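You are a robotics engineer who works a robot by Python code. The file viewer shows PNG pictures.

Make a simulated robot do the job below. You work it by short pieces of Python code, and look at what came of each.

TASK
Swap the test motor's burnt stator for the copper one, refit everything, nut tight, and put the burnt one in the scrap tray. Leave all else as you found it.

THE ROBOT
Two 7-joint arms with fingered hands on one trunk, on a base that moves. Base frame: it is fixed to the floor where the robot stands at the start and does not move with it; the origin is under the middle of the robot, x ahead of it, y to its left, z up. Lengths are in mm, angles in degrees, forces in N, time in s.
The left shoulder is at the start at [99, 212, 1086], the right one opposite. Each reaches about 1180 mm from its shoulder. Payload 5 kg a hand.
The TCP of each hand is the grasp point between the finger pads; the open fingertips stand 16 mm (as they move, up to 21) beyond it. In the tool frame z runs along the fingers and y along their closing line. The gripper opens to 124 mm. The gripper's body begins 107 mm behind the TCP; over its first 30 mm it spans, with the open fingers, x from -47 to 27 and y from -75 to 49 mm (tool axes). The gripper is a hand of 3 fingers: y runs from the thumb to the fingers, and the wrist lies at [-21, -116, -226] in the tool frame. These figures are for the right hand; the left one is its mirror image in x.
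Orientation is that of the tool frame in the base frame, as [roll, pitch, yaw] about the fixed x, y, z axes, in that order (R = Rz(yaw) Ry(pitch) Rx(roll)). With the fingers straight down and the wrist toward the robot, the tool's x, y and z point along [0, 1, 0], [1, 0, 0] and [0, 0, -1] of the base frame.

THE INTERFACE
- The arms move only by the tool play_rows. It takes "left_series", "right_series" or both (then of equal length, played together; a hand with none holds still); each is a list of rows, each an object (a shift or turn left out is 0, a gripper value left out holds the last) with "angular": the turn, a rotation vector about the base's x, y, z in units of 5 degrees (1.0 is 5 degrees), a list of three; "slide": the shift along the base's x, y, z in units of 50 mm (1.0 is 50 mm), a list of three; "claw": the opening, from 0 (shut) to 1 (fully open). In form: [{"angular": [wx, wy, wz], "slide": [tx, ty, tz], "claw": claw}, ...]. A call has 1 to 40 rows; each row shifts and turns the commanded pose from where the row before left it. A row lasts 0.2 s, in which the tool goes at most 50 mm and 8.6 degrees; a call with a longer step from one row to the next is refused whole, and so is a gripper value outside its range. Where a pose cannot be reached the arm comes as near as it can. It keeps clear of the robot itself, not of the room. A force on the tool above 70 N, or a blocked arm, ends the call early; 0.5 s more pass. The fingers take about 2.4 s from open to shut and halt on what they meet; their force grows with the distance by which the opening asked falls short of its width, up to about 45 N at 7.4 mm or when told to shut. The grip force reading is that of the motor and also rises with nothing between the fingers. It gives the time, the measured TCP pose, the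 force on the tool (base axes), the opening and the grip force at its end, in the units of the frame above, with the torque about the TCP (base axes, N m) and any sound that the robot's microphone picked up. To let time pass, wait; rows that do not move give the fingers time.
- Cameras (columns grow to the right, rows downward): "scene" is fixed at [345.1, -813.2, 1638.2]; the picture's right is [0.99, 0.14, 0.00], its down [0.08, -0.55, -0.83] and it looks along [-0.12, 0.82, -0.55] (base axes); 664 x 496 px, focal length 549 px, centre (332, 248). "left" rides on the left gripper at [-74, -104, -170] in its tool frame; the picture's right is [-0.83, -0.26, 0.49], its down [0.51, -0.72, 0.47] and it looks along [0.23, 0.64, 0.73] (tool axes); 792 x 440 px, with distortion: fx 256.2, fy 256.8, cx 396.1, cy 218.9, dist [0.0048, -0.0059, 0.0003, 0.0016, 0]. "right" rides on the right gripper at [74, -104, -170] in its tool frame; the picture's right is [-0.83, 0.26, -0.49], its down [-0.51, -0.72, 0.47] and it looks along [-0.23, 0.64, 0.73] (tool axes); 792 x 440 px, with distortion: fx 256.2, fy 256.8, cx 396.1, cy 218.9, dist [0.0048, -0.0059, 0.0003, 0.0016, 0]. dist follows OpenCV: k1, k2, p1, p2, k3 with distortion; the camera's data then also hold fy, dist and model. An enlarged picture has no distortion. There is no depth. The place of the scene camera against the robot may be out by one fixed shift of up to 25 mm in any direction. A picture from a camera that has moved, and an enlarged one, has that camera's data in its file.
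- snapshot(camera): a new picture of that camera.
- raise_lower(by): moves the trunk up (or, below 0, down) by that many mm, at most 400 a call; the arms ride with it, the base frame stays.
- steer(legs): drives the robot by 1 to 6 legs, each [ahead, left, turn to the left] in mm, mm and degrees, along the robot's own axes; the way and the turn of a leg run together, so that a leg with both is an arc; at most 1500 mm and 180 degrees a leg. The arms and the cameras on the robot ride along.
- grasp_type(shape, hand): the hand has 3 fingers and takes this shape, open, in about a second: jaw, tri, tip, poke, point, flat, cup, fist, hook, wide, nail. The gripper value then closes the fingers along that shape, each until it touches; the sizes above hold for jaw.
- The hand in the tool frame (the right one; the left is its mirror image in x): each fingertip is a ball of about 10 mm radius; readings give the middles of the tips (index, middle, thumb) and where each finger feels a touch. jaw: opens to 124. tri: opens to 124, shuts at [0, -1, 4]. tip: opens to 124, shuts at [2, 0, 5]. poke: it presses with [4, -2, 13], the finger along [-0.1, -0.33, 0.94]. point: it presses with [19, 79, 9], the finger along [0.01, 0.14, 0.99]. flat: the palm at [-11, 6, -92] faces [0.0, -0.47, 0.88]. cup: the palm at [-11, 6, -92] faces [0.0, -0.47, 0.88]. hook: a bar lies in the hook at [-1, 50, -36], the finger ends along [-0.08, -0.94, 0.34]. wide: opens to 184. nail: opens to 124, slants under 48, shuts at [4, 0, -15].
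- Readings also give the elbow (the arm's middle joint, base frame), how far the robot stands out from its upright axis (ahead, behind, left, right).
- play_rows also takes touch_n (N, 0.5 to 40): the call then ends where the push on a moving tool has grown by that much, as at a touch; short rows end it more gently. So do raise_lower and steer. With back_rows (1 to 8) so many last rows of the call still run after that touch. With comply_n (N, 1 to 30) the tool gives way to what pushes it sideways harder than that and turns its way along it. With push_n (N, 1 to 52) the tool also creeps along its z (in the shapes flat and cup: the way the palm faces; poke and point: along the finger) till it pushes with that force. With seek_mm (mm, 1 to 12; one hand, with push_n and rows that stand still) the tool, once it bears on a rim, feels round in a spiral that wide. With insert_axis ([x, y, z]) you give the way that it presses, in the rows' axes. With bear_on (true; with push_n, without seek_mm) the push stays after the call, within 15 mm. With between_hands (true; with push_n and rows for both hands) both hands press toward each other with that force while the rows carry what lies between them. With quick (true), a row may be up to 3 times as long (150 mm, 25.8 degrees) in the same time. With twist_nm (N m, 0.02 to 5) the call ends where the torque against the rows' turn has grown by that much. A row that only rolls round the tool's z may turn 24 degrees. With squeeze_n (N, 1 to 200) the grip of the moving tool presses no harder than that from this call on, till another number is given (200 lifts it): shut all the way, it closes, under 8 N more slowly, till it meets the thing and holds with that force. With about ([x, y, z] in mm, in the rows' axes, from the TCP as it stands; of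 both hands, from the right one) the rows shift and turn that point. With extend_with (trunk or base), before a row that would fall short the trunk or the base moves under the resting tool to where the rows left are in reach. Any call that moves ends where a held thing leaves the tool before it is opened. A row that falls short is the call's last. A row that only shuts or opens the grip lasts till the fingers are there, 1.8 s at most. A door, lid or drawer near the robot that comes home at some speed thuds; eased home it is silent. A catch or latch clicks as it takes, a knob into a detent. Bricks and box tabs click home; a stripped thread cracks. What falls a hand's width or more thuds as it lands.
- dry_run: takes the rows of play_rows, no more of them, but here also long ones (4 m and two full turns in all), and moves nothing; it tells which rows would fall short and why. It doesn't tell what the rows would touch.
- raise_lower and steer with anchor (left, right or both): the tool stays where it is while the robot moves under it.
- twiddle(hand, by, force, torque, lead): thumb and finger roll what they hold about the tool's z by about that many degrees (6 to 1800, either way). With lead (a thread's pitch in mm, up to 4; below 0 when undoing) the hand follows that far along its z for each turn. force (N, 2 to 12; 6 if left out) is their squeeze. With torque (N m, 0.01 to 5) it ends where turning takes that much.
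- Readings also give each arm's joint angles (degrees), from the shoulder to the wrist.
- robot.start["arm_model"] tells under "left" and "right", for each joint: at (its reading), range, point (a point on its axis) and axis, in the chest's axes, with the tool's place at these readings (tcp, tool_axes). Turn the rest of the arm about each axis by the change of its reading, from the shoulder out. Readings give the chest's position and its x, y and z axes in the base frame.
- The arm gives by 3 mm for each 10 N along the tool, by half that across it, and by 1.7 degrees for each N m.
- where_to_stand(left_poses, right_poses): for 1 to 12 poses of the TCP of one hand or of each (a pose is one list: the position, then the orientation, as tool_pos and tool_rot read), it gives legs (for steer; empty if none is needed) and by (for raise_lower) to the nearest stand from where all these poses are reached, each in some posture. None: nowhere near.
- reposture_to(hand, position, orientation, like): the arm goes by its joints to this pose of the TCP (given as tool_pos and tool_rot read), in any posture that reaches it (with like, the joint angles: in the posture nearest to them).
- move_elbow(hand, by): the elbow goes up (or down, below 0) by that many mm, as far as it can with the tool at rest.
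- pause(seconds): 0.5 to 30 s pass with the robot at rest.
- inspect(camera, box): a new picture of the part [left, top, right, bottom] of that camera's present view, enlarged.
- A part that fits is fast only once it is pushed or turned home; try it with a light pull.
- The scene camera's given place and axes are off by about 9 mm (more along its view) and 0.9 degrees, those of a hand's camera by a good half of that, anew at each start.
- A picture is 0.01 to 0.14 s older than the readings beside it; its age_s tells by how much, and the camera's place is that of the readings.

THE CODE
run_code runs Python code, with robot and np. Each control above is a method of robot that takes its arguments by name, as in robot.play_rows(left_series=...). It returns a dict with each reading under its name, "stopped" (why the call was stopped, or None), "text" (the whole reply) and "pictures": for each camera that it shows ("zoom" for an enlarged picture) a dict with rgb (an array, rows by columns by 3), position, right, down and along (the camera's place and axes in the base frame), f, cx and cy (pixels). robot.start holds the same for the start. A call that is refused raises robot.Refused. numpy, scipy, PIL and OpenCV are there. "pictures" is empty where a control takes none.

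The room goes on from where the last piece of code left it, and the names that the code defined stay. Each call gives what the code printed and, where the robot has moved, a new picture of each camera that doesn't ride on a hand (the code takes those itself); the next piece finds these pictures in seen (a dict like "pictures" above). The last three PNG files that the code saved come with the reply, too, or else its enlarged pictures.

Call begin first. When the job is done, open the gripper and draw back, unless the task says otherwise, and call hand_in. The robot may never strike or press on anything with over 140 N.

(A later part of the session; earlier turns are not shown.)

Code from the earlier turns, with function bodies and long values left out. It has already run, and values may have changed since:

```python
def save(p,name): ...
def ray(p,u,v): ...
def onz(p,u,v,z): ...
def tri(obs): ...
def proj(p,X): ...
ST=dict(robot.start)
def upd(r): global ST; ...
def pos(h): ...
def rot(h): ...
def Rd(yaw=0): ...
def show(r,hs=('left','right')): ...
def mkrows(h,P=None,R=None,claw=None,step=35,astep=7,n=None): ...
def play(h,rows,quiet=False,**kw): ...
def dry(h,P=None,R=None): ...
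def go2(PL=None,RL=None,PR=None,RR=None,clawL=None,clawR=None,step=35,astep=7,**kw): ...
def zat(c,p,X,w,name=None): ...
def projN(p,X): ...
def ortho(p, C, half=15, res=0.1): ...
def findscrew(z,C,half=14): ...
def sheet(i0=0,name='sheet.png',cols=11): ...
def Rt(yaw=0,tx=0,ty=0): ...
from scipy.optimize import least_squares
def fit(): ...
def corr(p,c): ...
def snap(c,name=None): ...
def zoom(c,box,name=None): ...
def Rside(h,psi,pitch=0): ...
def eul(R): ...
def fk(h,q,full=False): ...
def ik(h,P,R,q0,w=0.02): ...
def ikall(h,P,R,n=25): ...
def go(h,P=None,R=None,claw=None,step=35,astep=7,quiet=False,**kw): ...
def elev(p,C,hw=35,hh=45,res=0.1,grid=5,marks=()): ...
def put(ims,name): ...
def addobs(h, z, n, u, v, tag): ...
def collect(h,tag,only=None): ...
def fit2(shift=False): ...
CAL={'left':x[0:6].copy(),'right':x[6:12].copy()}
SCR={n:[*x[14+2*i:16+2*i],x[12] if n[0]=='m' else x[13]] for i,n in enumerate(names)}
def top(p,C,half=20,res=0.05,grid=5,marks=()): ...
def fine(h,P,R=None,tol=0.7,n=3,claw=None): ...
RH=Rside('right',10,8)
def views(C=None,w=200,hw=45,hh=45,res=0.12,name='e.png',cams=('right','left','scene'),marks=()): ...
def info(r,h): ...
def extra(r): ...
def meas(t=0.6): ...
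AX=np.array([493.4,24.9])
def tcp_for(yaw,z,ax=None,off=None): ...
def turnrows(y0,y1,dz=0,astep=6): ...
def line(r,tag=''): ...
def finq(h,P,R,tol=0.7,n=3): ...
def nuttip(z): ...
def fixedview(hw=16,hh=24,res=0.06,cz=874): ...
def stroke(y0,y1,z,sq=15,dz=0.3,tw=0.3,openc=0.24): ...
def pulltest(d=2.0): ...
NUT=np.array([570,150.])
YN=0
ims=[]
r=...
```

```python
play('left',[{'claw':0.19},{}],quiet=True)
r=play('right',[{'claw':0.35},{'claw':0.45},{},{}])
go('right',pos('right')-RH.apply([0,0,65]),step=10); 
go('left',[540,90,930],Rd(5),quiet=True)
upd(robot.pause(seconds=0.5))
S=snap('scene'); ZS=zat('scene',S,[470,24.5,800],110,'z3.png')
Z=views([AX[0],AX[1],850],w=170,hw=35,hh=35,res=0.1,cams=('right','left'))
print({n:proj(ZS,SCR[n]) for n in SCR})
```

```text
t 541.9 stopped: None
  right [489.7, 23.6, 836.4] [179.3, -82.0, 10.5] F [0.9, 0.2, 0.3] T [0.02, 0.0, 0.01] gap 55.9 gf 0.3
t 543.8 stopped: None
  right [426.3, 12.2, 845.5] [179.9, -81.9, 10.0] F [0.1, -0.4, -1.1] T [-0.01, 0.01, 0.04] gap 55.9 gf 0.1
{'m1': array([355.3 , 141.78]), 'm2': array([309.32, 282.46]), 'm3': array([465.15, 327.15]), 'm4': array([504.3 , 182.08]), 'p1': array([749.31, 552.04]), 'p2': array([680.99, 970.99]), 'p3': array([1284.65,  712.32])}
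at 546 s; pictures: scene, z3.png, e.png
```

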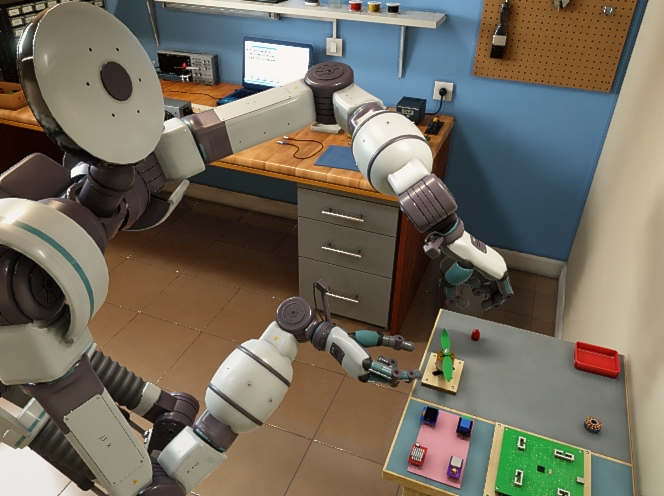

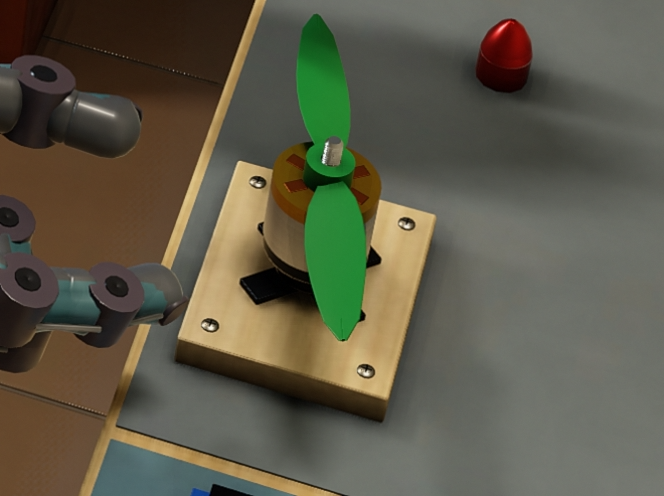

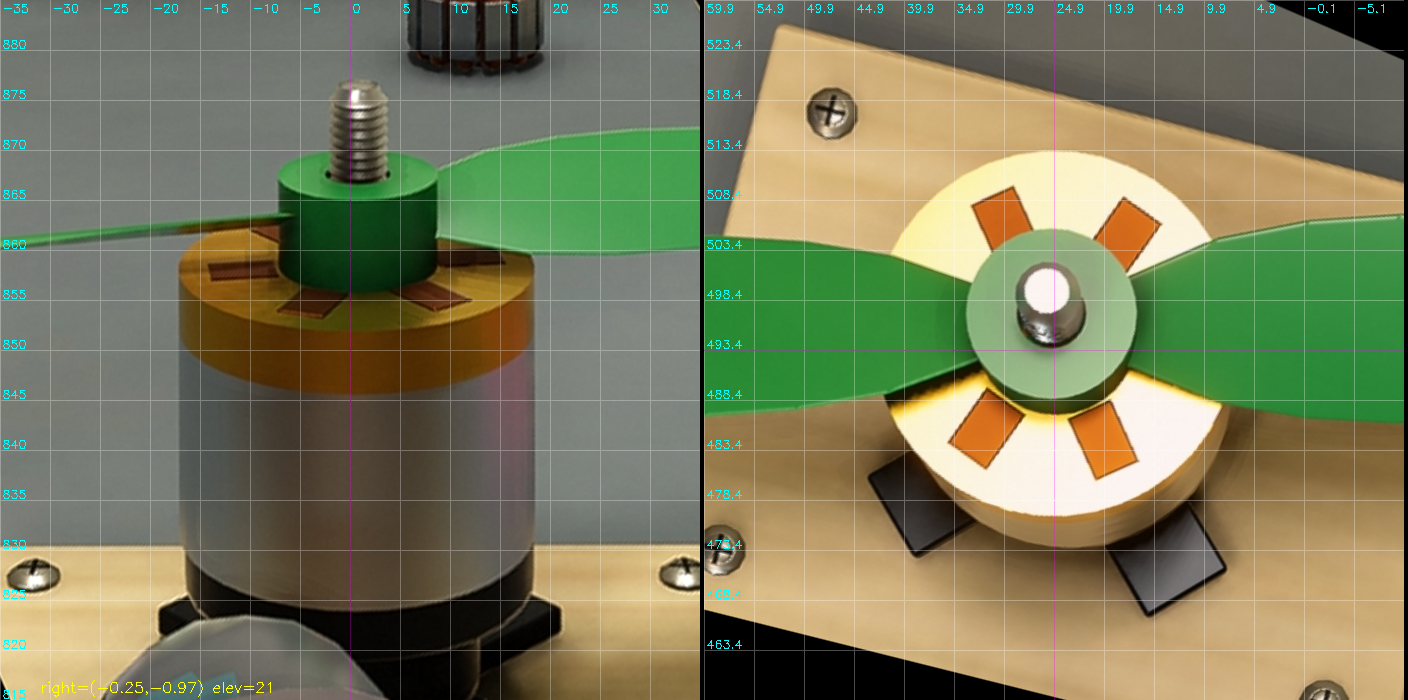

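```python
pix={'m1':(258,182),'m2':(210.5,325),'m3':(366,370.5),'m4':(406.5,223.5)}
def sres(x):
    CAL['scene']=x; q=corr(ZS,'scene'); 
    return np.r_[np.concatenate([proj(q,SCR[n])-np.array(pix[n]) for n in pix])/0.7,x[:3]/12,x[3:]/0.9]
s=least_squares(sres,np.zeros(6)); CAL['scene']=s.x; print(s.x,s.fun)
ZSc=corr(ZS,'scene'); print('shaft tip',tri([(ZSc,333.5,142),(Z['left'],*proj(Z['left'],[499.3,25.6,850]))]))
OFFN=np.array([-4.3,-0.3,0])
YP=2
go('left',tcp_for(YP,900,off=OFFN),Rd(YP),claw=0.185,quiet=True)
go('left',tcp_for(YP,873,off=OFFN),Rd(YP),step=10,quiet=True); finq('left',tcp_for(YP,873,off=OFFN),Rd(YP)); line(ST); info(ST,'left')
def views(C=None,w=200,hw=45,hh=45,res=0.12,name='e.png',cams=('right','left','scene'),marks=(),ws=110):
    C=np.array([AX[0],AX[1],855.]) if C is None else np.array(C,float)
    ims=[];Z={}
    for c in cams:
        p=snap(c); z=zat(c,p,C,w if c!='scene' else ws); Z[c]=z
        ims.append(elev(z,C,hw,hh,res,marks=marks) if c!='left' else top(z,C,hw,res))
    put(ims,name); return Z
Z=views([AX[0],AX[1],866],w=170,hw=30,hh=35,res=0.11)
```

```text
[ 7.85 -6.55  9.38  0.26  1.28 -0.36] [ 0.15  0.39 -0.01 -0.09 -0.17 -0.11  0.05 -0.19  0.65 -0.55  0.78  0.29  1.43 -0.4 ]
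shaft tip (array([493.51,  24.25, 873.83]), [0.47, 0.47])
 None [492.2  27.3 873.2] [-179.9    0.3   91.6] F [0.34 0.11 0.57] Tz 0.01 gap 23.2 gf 0.0 RF [-0.33 -0.18  0.01] RTz -0.01
left tips [[-4.4, 22.1, -14.7], [12.4, -5.8, -56.8], [-3.1, -23.5, -16.6]] touch [[-2.0, 10.1, 4.6], None, [-1.1, -7.5, 4.0]] meanF [0.34, 0.11, 0.57] sound []
at 551 s; pictures: scene, e.png
```

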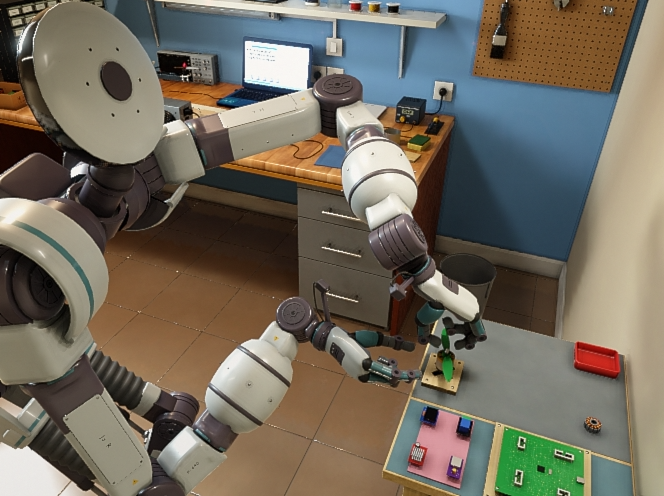

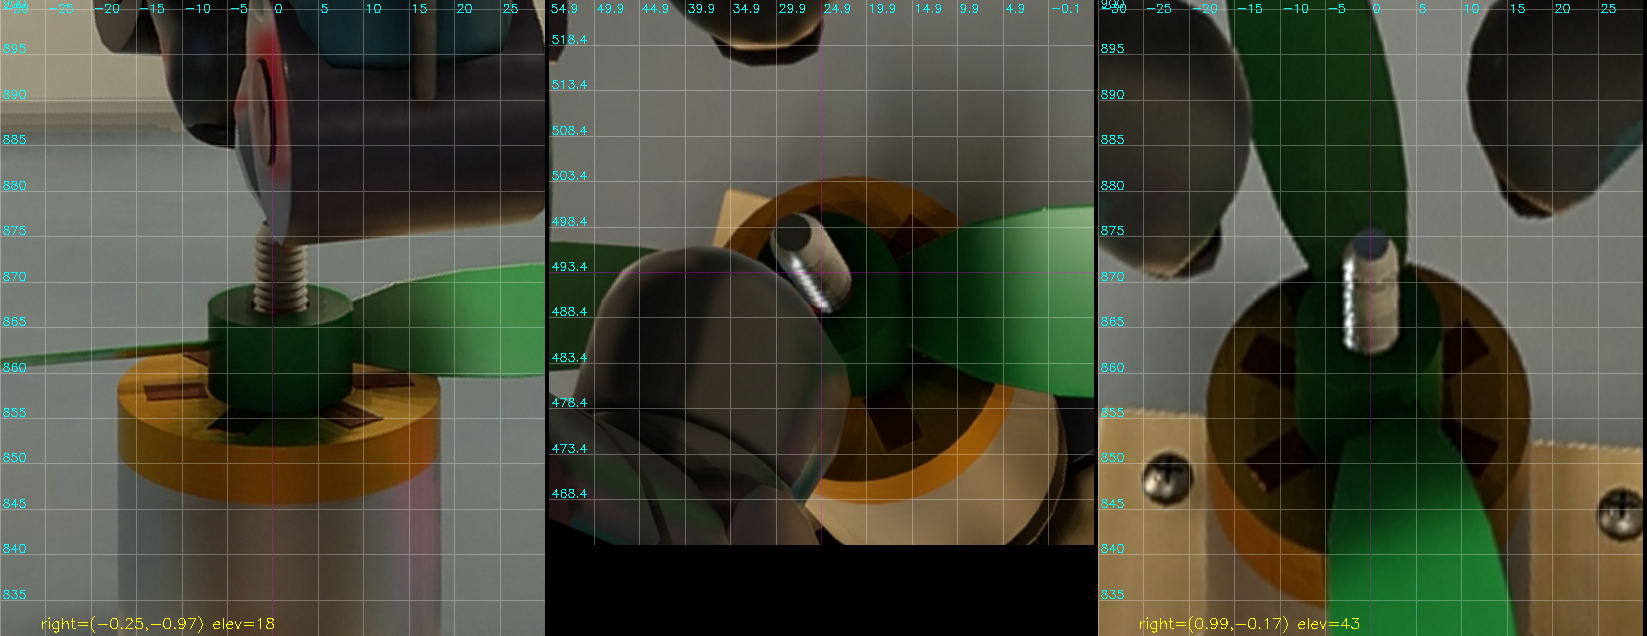

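```python
def sl(dx=0,dy=0,dz=0,n=1,**k): return [dict(slide=[float(dx)/n/50,float(dy)/n/50,float(dz)/n/50],**k) for i in range(n)]
def hold(n=3): return [{} for i in range(n)]
r=play('left',sl(1.2,0.8,0)+hold(2),quiet=True); line(r)
r=play('left',sl(0,0,-15,5)+sl(0,0,-12,10),touch_n=2.5,quiet=True); line(r); info(r,'left')
r=meas(); line(r); info(r,'left')
Z=views([AX[0],AX[1],866],w=170,hw=30,hh=35,res=0.11)
```

```text
None [494.1  30.  873.1] [-179.8    0.3   91.6] F [0.38 0.04 0.17] Tz -0.01 gap 23.2 gf 0.0 RF [ 0.14 -0.08 -0.16] RTz 0.01
 stopped in row 15 (left hand): the force on the tool changed by as much as was asked; the commanded pose now lies on the row's line, as far along as the tool got [493.6  30.1 851.4] [-179.9    0.3   91.6] F [0.2 0.7 2.1] Tz -0.03 gap 23.3 gf 0.0 RF [-0.5 -0.8 -0.2] RTz 0.03
left tips [[-4.6, 21.1, -13.7], [12.4, -5.8, -56.8], [-3.1, -23.5, -16.6]] touch [[-9.9, 16.1, -3.6], None, None] meanF None sound []
 None [493.5  30.1 851.2] [-179.9    0.3   91.6] F [0.17 0.02 1.19] Tz -0.01 gap 23.8 gf 0.1 RF [-0.23  0.06 -0.1 ] RTz -0.01
left tips [[-5.3, 21.5, -14.8], [12.4, -5.8, -56.8], [-3.3, -22.2, -16.8]] touch [[-9.3, 15.9, -3.8], None, None] meanF [0.17, 0.02, 1.19] sound []
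at 556 s; pictures: scene, e.png
```

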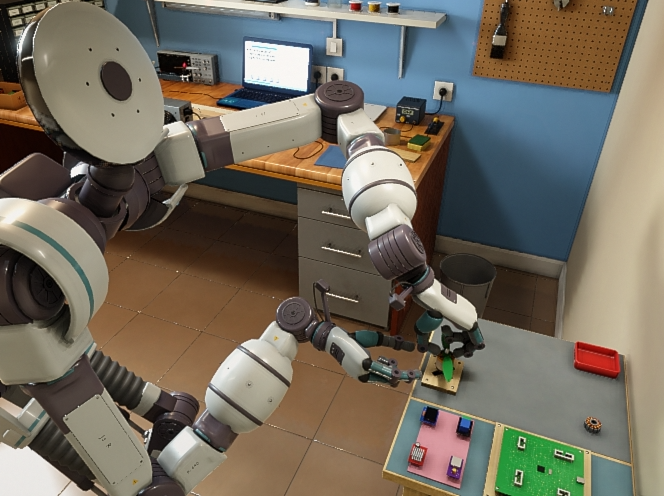

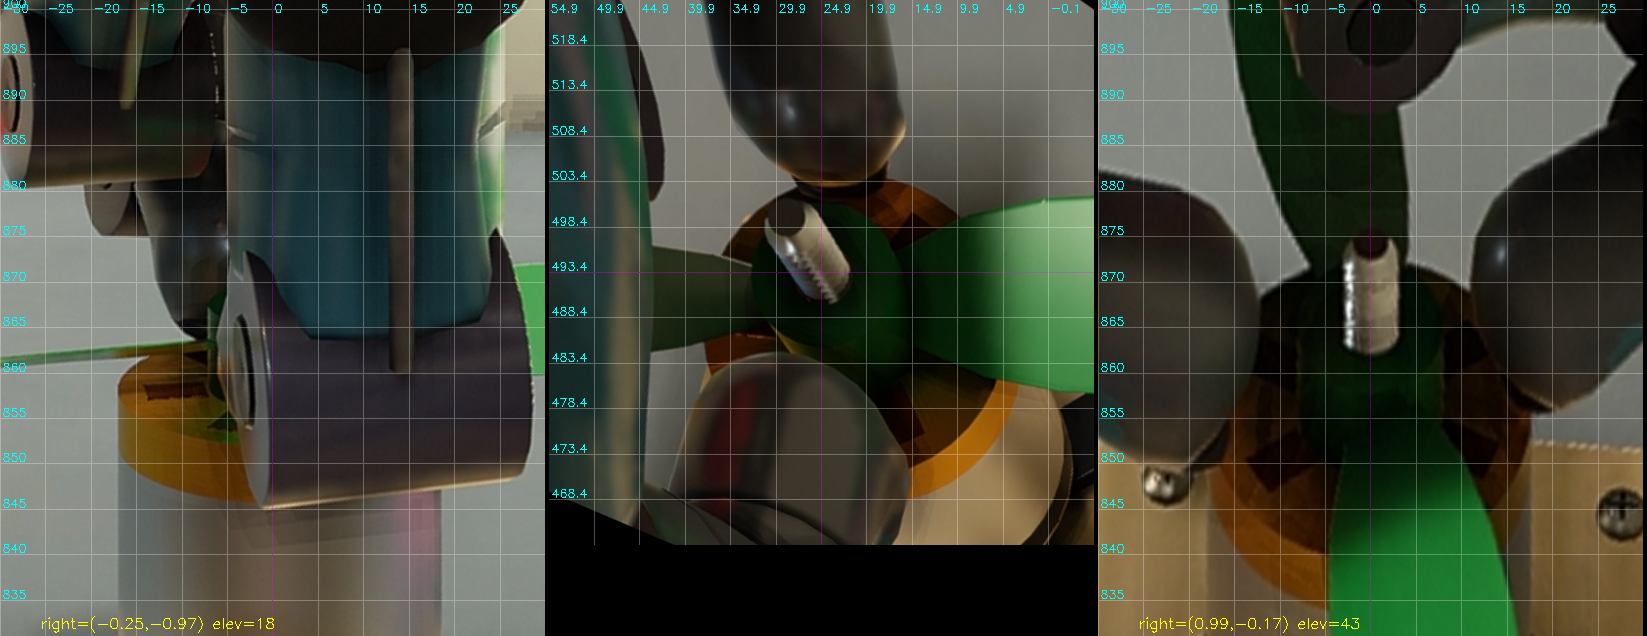

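```python
r=play('left',sl(0.4,-0.9,0)+hold(2),quiet=True)
r=play('left',hold(5),push_n=3,quiet=True); line(r); info(r,'left')
r=play('left',[{'claw':0.0}]+hold(3),push_n=3,squeeze_n=6,quiet=True); line(r); info(r,'left')
r=meas(); line(r); info(r,'left')
Z=views([AX[0],AX[1],866],w=170,hw=30,hh=35,res=0.11)
```

```text
None [493.9  29.9 851.8] [-179.9    0.3   91.6] F [-0.09  0.03  2.56] Tz 0.0 gap 23.6 gf 0.1 RF [-0.07  0.23 -0.12] RTz 0.01
left tips [[-4.7, 22.1, -13.7], [12.4, -5.8, -56.8], [-3.3, -22.2, -16.8]] touch [[-10.1, 15.6, -4.0], None, None] meanF [-0.09, 0.03, 2.56] sound []
 None [493.6  28.2 852. ] [180.    0.2  91.9] F [2.01 0.51 2.8 ] Tz 0.02 gap 11.3 gf 5.7 RF [-0.07 -0.13  0.09] RTz 0.0
left tips [[-6.0, 15.0, -14.8], [12.0, -3.9, -70.5], [-3.6, -17.4, -16.6]] touch [[-6.4, 8.2, -11.1], None, [-3.8, -9.6, -13.9]] meanF [2.01, 0.51, 2.8] sound []
 None [493.6  28.2 852. ] [180.    0.2  91.9] F [1.97 0.6  2.87] Tz 0.02 gap 11.3 gf 6.0 RF [ 0.12 -0.21  0.33] RTz -0.02
left tips [[-6.0, 15.0, -14.8], [12.0, -3.0, -71.7], [-3.6, -17.4, -16.6]] touch [[-6.8, 8.4, -11.0], None, [-4.3, -9.1, -14.0]] meanF [1.97, 0.6, 2.87] sound []
at 560 s; pictures: scene, e.png
```

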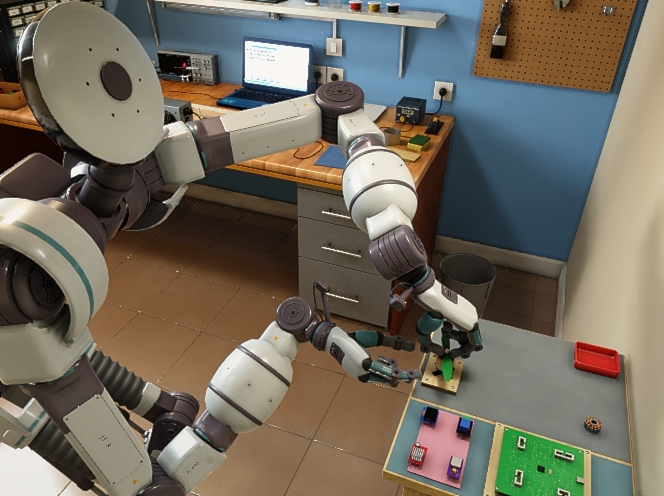

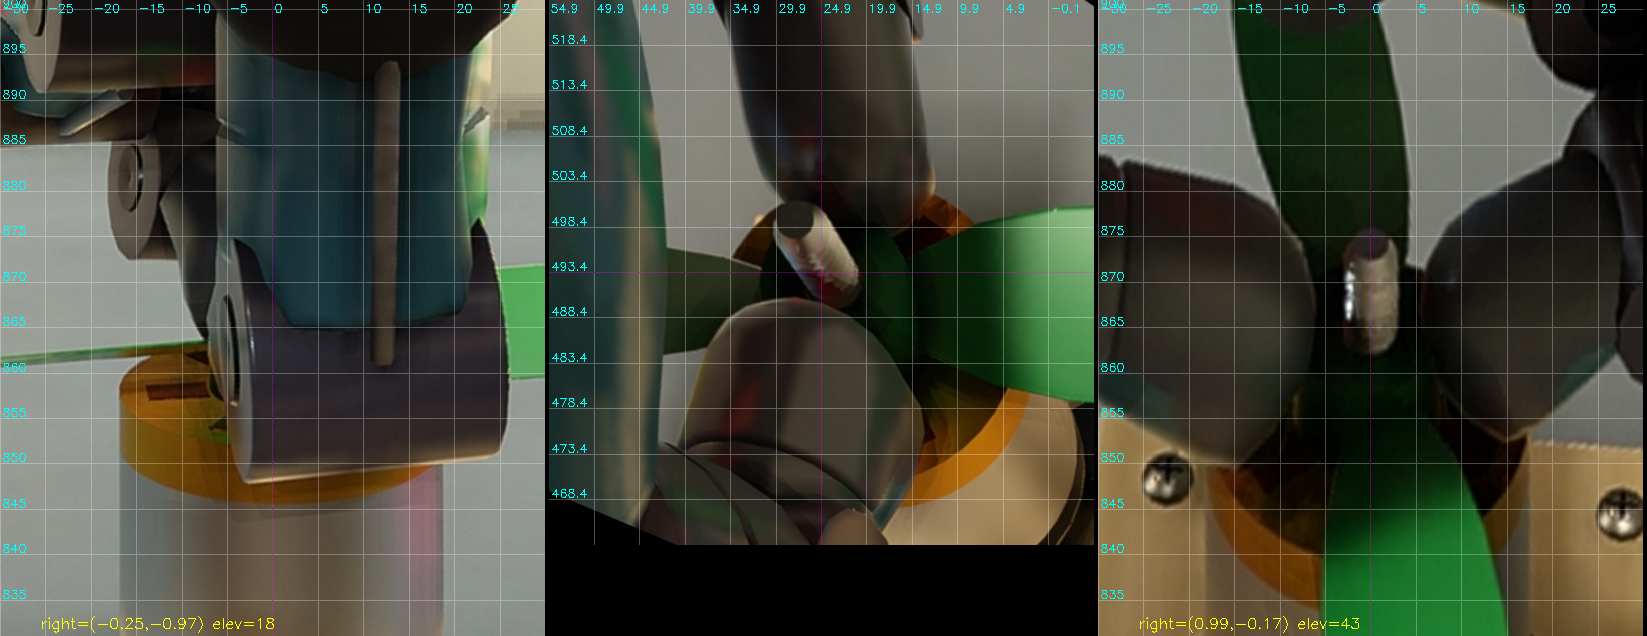

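```python
r=play('left',sl(0.5,0,0.8)+hold(3),quiet=True); line(r)
r=play('left',sl(0,0,6,4)+hold(3),quiet=True); line(r); info(r,'left')
Z=views([AX[0],AX[1],866],w=230,hw=40,hh=35,res=0.15)
```

```text
None [493.7  28.2 852. ] [-180.     0.2   91.8] F [0.89 0.4  2.71] Tz 0.0 gap 11.3 gf 6.3 RF [-0.04 -0.08 -0.25] RTz -0.01
 None [493.3  29.3 855.6] [-179.9    0.2   91.8] F [ 1.    0.84 -0.14] Tz 0.0 gap 9.4 gf 6.3 RF [-0.22 -0.06  0.28] RTz -0.01
left tips [[-5.4, 14.1, -13.4], [11.9, -3.1, -71.7], [-2.4, -16.2, -16.8]] touch [[-2.9, 7.0, -7.9], None, [-4.0, -9.0, -8.1]] meanF [1.0, 0.84, -0.14] sound []
at 563 s; pictures: scene, e.png
```

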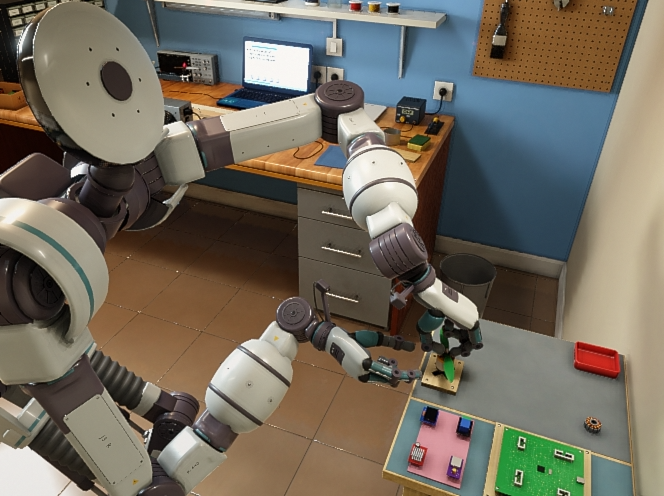

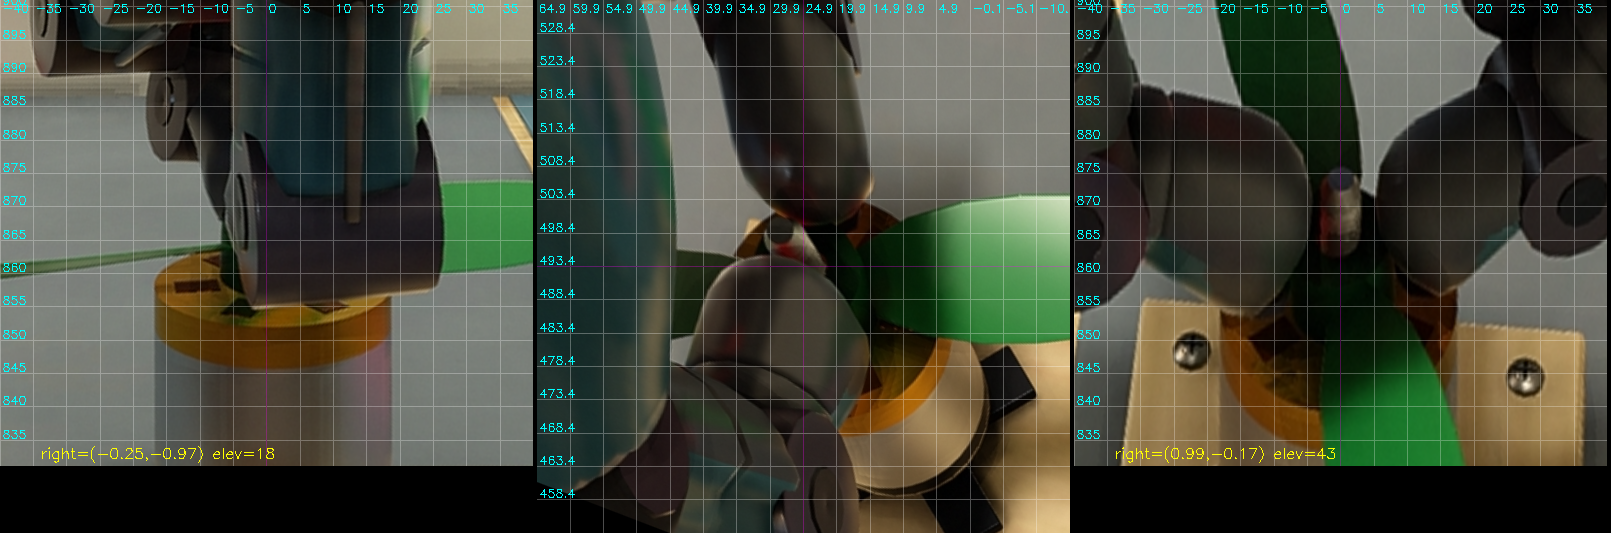

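```python
r=play('left',sl(0,0,3,2)+hold(3),quiet=True); line(r); info(r,'left')
Z=views([AX[0],AX[1],866],w=230,hw=40,hh=35,res=0.15)
```

```text
None [495.2  27.3 858.7] [-179.9    0.2   91.8] F [ 0.87  0.59 -0.25] Tz 0.02 gap 9.2 gf 5.9 RF [-0.04 -0.08  0.26] RTz 0.01
left tips [[-5.7, 12.7, -13.6], [11.9, -3.1, -71.7], [-2.4, -16.2, -16.8]] touch [[-3.0, 6.9, -7.0], None, [-4.9, -9.2, -6.2]] meanF [0.87, 0.59, -0.25] sound []
at 564 s; pictures: scene, e.png
```

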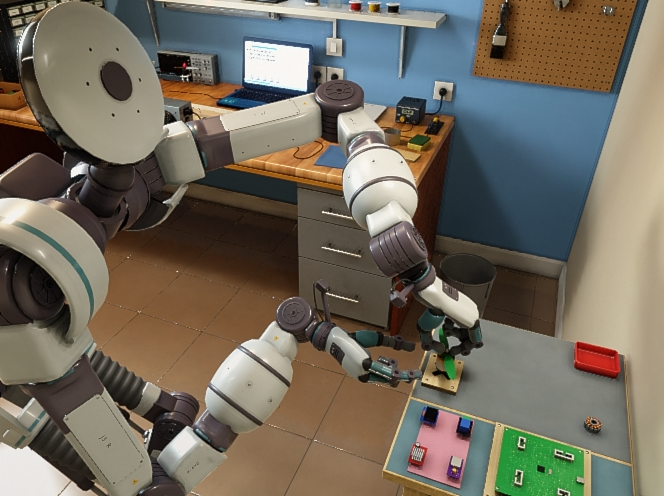

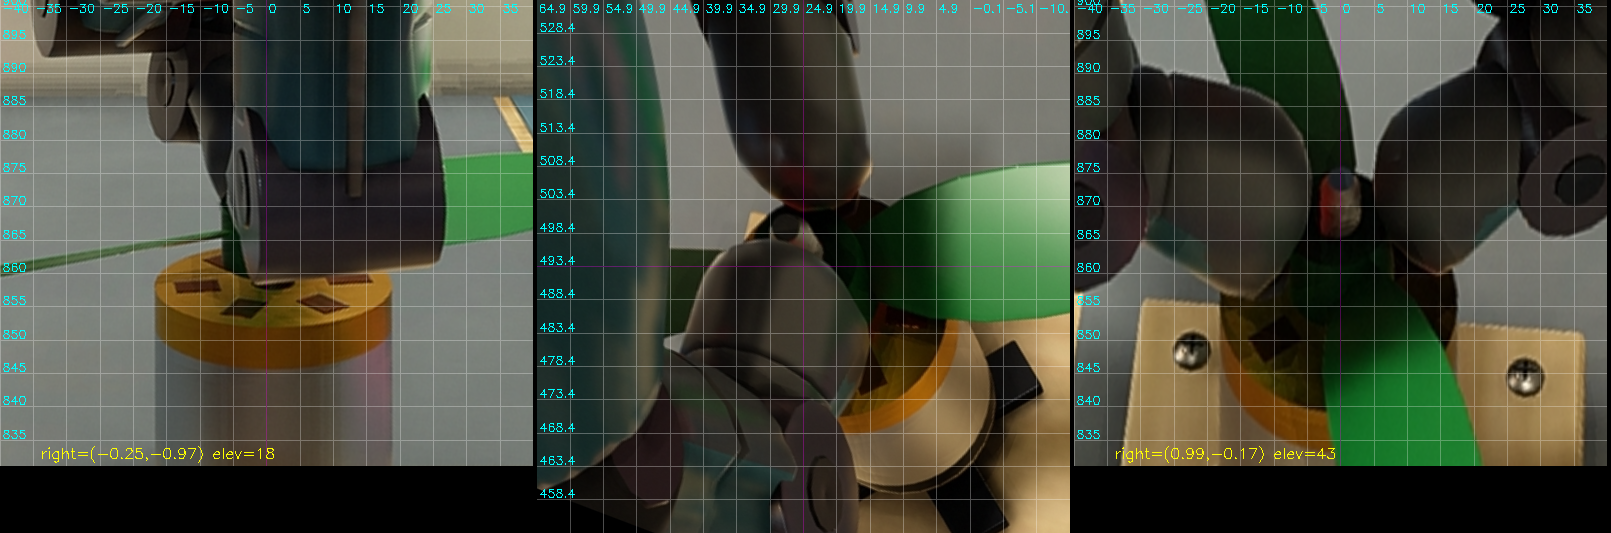

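```python
r=play('left',sl(0,0,-3.5,3)+hold(2),quiet=True); line(r)
r=play('left',[{'claw':0.16},{'claw':0.22},{'claw':0.26},{},{}],quiet=True); line(r)
r=play('left',sl(0,0,50,6),quiet=True); line(r)
if r['stopped']: r=go('left',[494,28,905],step=10)
play('left',sl(0,0,15,2),quiet=True)
r=upd(robot.grasp_type(shape='tip',hand='left')); line(r)
Z=views([AX[0],AX[1],855],w=230,hw=40,hh=35,res=0.15)
```

```text
None [494.6  29.9 856. ] [-179.9    0.2   91.8] F [ 2.41 -0.11  1.24] Tz 0.0 gap 9.2 gf 5.7 RF [-0.43  0.27  0.32] RTz -0.01
 None [494.2  29.8 855.9] [-179.9    0.1   91.8] F [ 0.44 -0.01  0.18] Tz -0.01 gap 31.4 gf 0.0 RF [ 0.09 -0.16  0.02] RTz 0.01
 None [494.7  29.5 906.6] [-179.9    0.2   91.8] F [-0.2  0.  -0.1] Tz 0.0 gap 31.4 gf 0.0 RF [-0.1  0.5 -1.4] RTz -0.04
 None [494.1  29.9 920.3] [-179.9    0.1   91.8] F [0.  0.3 0.2] Tz 0.0 gap 112.9 gf 0.0 RF [-0.3  0.   0.2] RTz 0.02
at 574 s; pictures: scene, e.png
```

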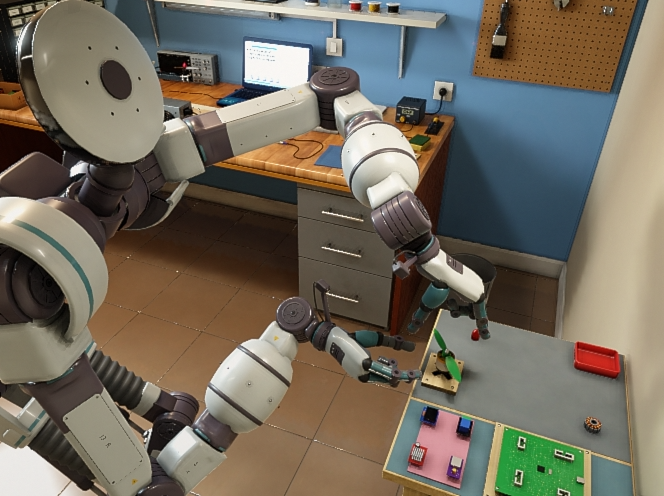

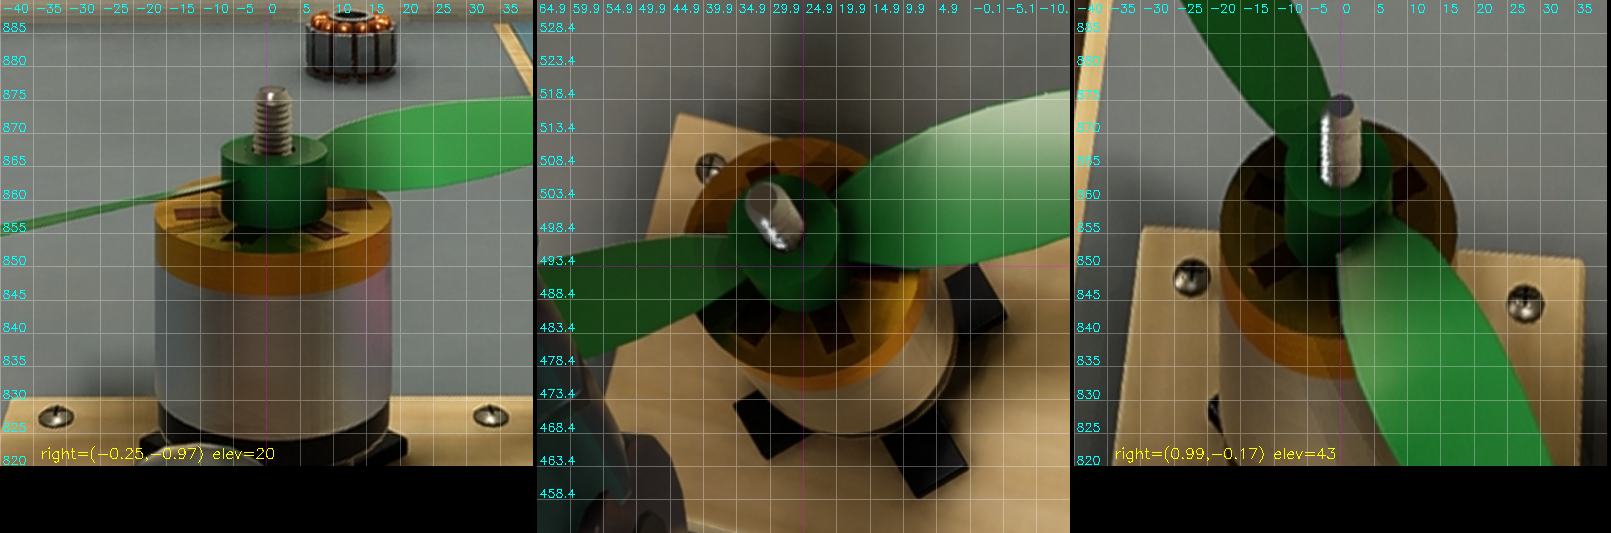

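```python
r=upd(robot.grasp_type(shape='tri',hand='left'))
for c in (0.45,0.36,0.28,0.22,0.14):
    r=play('left',[{'claw':c}]+hold(5),quiet=True); print(c,r['left_finger_gap'],r['left_fingertips'])
Z=views([AX[0],AX[1],855],w=230,hw=40,hh=35,res=0.15,cams=('left','scene'))
```

```text
0.45 55.3 [[-12.0, 36.9, 4.7], [12.9, 38.3, 4.2], [-0.4, -38.8, 3.8]]
0.36 45.0 [[-11.7, 31.0, 6.1], [12.2, 32.3, 4.5], [0.1, -33.2, 4.0]]
0.28 35.0 [[-12.8, 26.3, 5.1], [12.6, 26.9, 4.9], [0.1, -28.4, 4.5]]
0.22 27.4 [[-11.6, 23.1, 5.6], [11.9, 24.5, 4.9], [0.1, -24.1, 4.2]]
0.14 16.2 [[-11.5, 18.4, 5.3], [11.8, 19.0, 4.5], [0.1, -19.3, 3.5]]
at 588 s; pictures: scene, e.png
```

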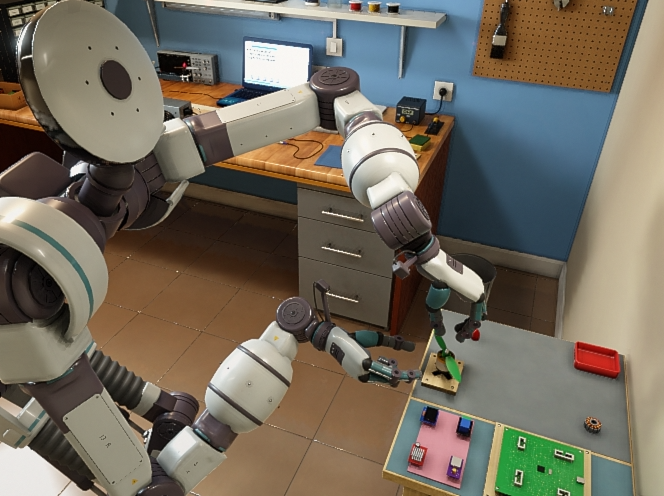

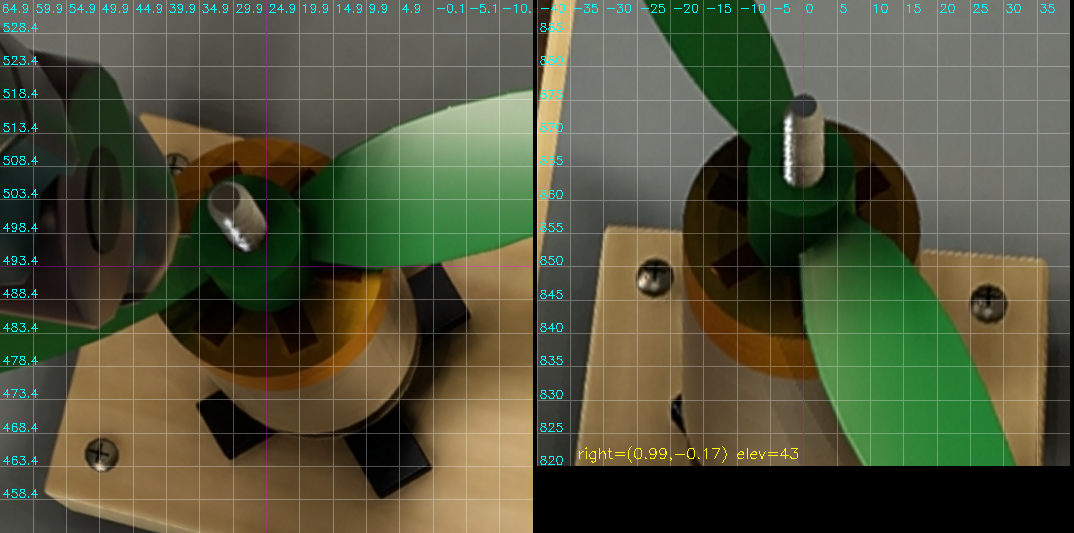

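```python
OFFB=np.array([0.2,0.9,0]); YB=17
def goto(h,P,R,**kw):
    # one move, then one correction only if the error is well above the reading noise
    r=go(h,P,R,quiet=True,**kw); r=play(h,hold(3),quiet=True)
    if np.linalg.norm(np.array(P)-pos(h))>1.5 or np.degrees((R*rot(h).inv()).magnitude())>0.7: r=play(h,mkrows(h,P,R,n=2)+hold(3),quiet=True)
    return r
play('left',[{'claw':0.43},{}],quiet=True)
r=goto('left',tcp_for(YB,895,off=OFFB),Rd(YB)); line(r)
r=play('left',sl(0,0,851-pos('left')[2],12),touch_n=2.5,quiet=True); line(r)
r=meas(); line(r); print(tcp_for(YB,851,off=OFFB))
Z=views([AX[0],AX[1],850],w=230,hw=40,hh=35,res=0.15)
```

```text
None [492.2  24.1 895.4] [179.7   0.3 107. ] F [-0.01 -0.06  0.07] Tz 0.0 gap 50.4 gf 0.1 RF [ 0.05  0.19 -0.09] RTz -0.02
 None [493.1  24.2 850.2] [179.7   0.3 107. ] F [0.3 0.7 0.1] Tz -0.01 gap 50.4 gf 0.0 RF [ 0.2 -0.1 -0.4] RTz 0.01
 None [493.1  24.1 850.3] [179.7   0.3 107. ] F [ 0.11  0.28 -0.16] Tz 0.0 gap 50.4 gf 0.1 RF [0.11 0.05 0.19] RTz 0.02
[492.6   24.45 851.  ]
at 594 s; pictures: scene, e.png
```

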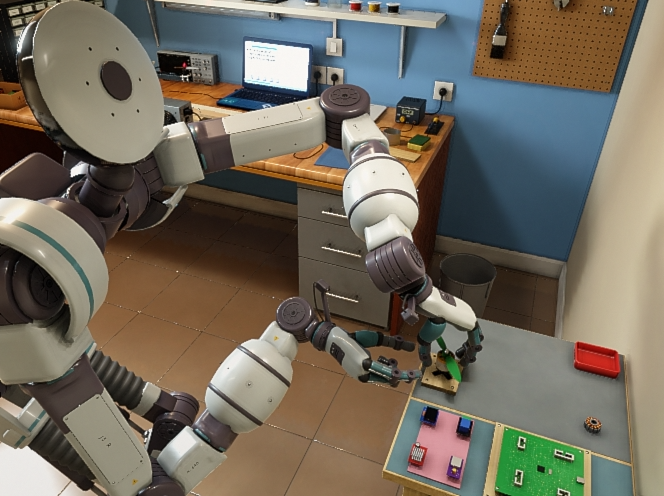

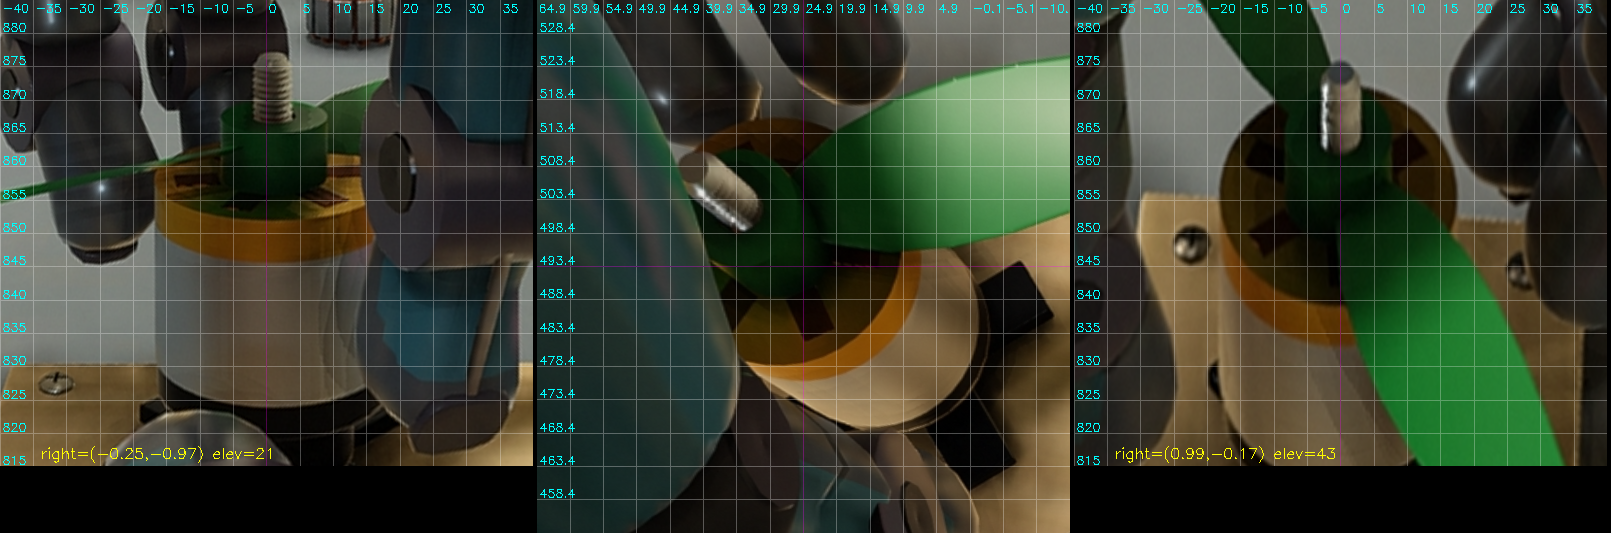

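```python
go('right',pos('right')-RH.apply([0,0,15])+[0,15,5],step=10,quiet=True)
r=play('left',[{'claw':0.0}]+hold(4),squeeze_n=7,quiet=True); line(r); info(r,'left')
r=play('left',[{'claw':0.0}]+hold(4),squeeze_n=20,quiet=True); line(r); info(r,'left')
def nullxy(n=3,lim=0.8,k=0.2):
    for i in range(n):
        F=np.array(ST['left_mean force'])
        if np.hypot(F[0],F[1])<lim: break
        d=np.clip(F[:2]*k,-1,1)
        r=play('left',sl(d[0],d[1],0)+hold(4),quiet=True); line(r,'null')
nullxy()
for i in range(4):
    r=play('left',sl(0,0,1.5,1)+hold(4),quiet=True); line(r); 
info(r,'left'); extra(r)
Z=views([AX[0],AX[1],850],w=230,hw=40,hh=35,res=0.15)
```

```text
None [493.1  24.1 850.2] [179.7   0.3 107. ] F [-0.2   0.12  0.02] Tz -0.01 gap 26.9 gf 6.2 RF [-0.21  0.06 -0.01] RTz -0.02
left tips [[-11.9, 23.2, 4.5], [12.0, 25.0, 4.9], [0.9, -24.1, 4.6]] touch [[-7.7, 17.5, 5.4], [8.8, 17.9, 5.2], [-1.1, -15.4, 3.6]] meanF [-0.2, 0.12, 0.02] sound []
 None [492.9  23.9 850.2] [179.7   0.3 107. ] F [-0.98 -0.15 -0.01] Tz 0.05 gap 26.5 gf 16.5 RF [ 0.16 -0.05 -0.12] RTz 0.01
left tips [[-13.4, 22.8, 5.0], [13.0, 24.0, 5.4], [-0.7, -22.8, 2.8]] touch [[-8.1, 16.6, 5.1], [9.4, 18.3, 3.8], [-1.0, -15.3, 3.5]] meanF [-0.98, -0.15, -0.01] sound []
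null None [492.7  22.5 849.8] [179.7   0.3 107. ] F [-2.73 -0.84 -0.06] Tz 0.02 gap 26.1 gf 19.8 RF [-0.19  0.01  0.01] RTz 0.0
null None [492.5  22.5 849.7] [179.7   0.3 107. ] F [-1.26 -0.35 -0.2 ] Tz -0.04 gap 26.1 gf 19.6 RF [-0.08 -0.01  0.18] RTz -0.01
null None [492.5  22.5 849.7] [179.7   0.3 107. ] F [-0.97 -0.18 -0.06] Tz 0.03 gap 26.1 gf 20.0 RF [-0.01  0.08 -0.21] RTz 0.03
 None [494.   21.8 852.4] [179.7   0.3 107. ] F [-0.25  0.07 -0.52] Tz 0.01 gap 26.1 gf 20.2 RF [-0.02  0.06  0.07] RTz 0.0
 None [492.5  23.7 854.5] [179.7   0.3 107. ] F [-0.01 -0.85 -0.84] Tz 0.01 gap 26.3 gf 20.0 RF [ 0.17 -0.32 -0.45] RTz 0.0
 None [492.   22.9 853.9] [179.7   0.3 106.9] F [ 0.08 -2.37 -0.89] Tz 0.01 gap 26.3 gf 20.1 RF [0.22 0.05 0.14] RTz -0.02
 None [492.8  23.3 856.5] [179.7   0.2 107. ] F [ 0.18 -1.75 -1.07] Tz 0.01 gap 26.2 gf 20.1 RF [0.29 0.2  0.01] RTz -0.01
left tips [[-11.8, 22.1, 5.1], [12.8, 24.3, 4.2], [0.4, -23.3, 3.5]] touch [[-8.4, 15.8, 5.2], [10.1, 17.6, 3.7], [0.2, -15.6, 3.3]] meanF [0.18, -1.75, -1.07] sound []
   > left joints allow a turn about the tool's z of: [240.0, -90.0]
   > stops so far: 1
at 607 s; pictures: scene, e.png
```

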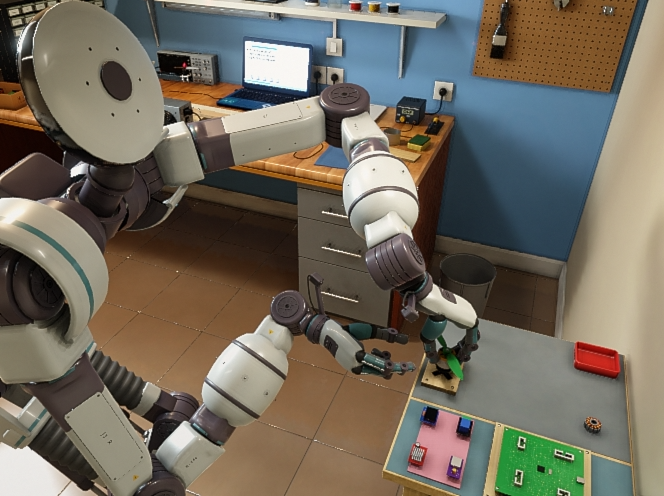

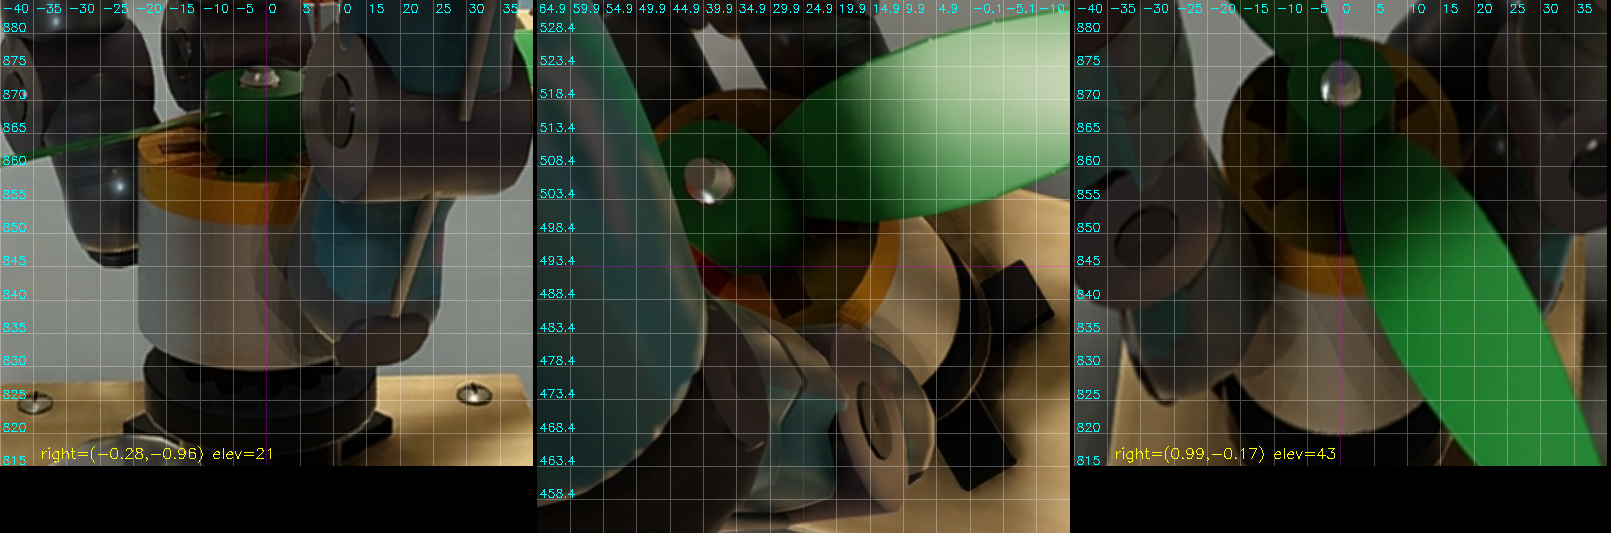

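```python
nullxy()
for i in range(8):
    r=play('left',sl(0,0,2.0,2)+hold(3),quiet=True); line(r); nullxy(2,1.2)
Z=views([AX[0],AX[1],860],w=230,hw=40,hh=45,res=0.15)
```

```text
null None [493.8  23.5 856.4] [179.7   0.2 107. ] F [-1.36 -1.69 -0.99] Tz -0.03 gap 26.3 gf 19.9 RF [-0.21  0.04  0.43] RTz -0.02
null None [493.7  23.4 856.3] [179.7   0.2 107. ] F [-1.29 -0.78 -0.58] Tz 0.0 gap 26.3 gf 20.1 RF [0.19 0.1  0.  ] RTz 0.01
null None [492.5  21.7 857.3] [179.7   0.2 107. ] F [-0.07 -0.58 -0.32] Tz -0.04 gap 27.3 gf 20.1 RF [-0.21 -0.33 -0.05] RTz -0.01
 None [492.2  21.7 859.2] [179.7   0.2 107. ] F [-0.01  0.08 -0.21] Tz -0.04 gap 27.3 gf 19.9 RF [-0.24  0.11  0.17] RTz 0.0
 None [492.4  21.9 860.7] [179.7   0.2 107. ] F [ 0.2   0.18 -0.3 ] Tz 0.01 gap 27.3 gf 19.7 RF [ 0.08 -0.08  0.18] RTz -0.02
 None [492.5  22.3 864.1] [179.7   0.2 107. ] F [ 0.12  0.25 -0.25] Tz 0.03 gap 27.2 gf 19.8 RF [-0.05  0.    0.13] RTz -0.02
 None [491.7  21.7 865.3] [179.7   0.2 107. ] F [-0.18  0.09 -0.52] Tz -0.01 gap 26.2 gf 13.7 RF [-0.1   0.12 -0.06] RTz -0.02
 None [492.3  21.6 867.3] [179.7   0.2 107. ] F [ 0.39 -0.08 -0.58] Tz 0.0 gap 26.3 gf 14.6 RF [-0.13 -0.16 -0.05] RTz 0.0
 None [492.1  21.9 869.1] [179.7   0.2 107. ] F [ 0.53  0.18 -0.54] Tz 0.02 gap 26.8 gf 14.3 RF [-0.26 -0.05 -0.14] RTz 0.02
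 None [492.5  22.4 871.1] [179.7   0.2 107. ] F [-0.18  0.24 -0.48] Tz -0.01 gap 26.8 gf 13.5 RF [ 0.27 -0.12 -0.06] RTz 0.02
 None [493.3  22.2 874.5] [179.7   0.2 107. ] F [ 0.1   0.29 -0.36] Tz -0.03 gap 26.8 gf 14.6 RF [-0.15 -0.03  0.18] RTz 0.0
at 619 s; pictures: scene, e.png
```

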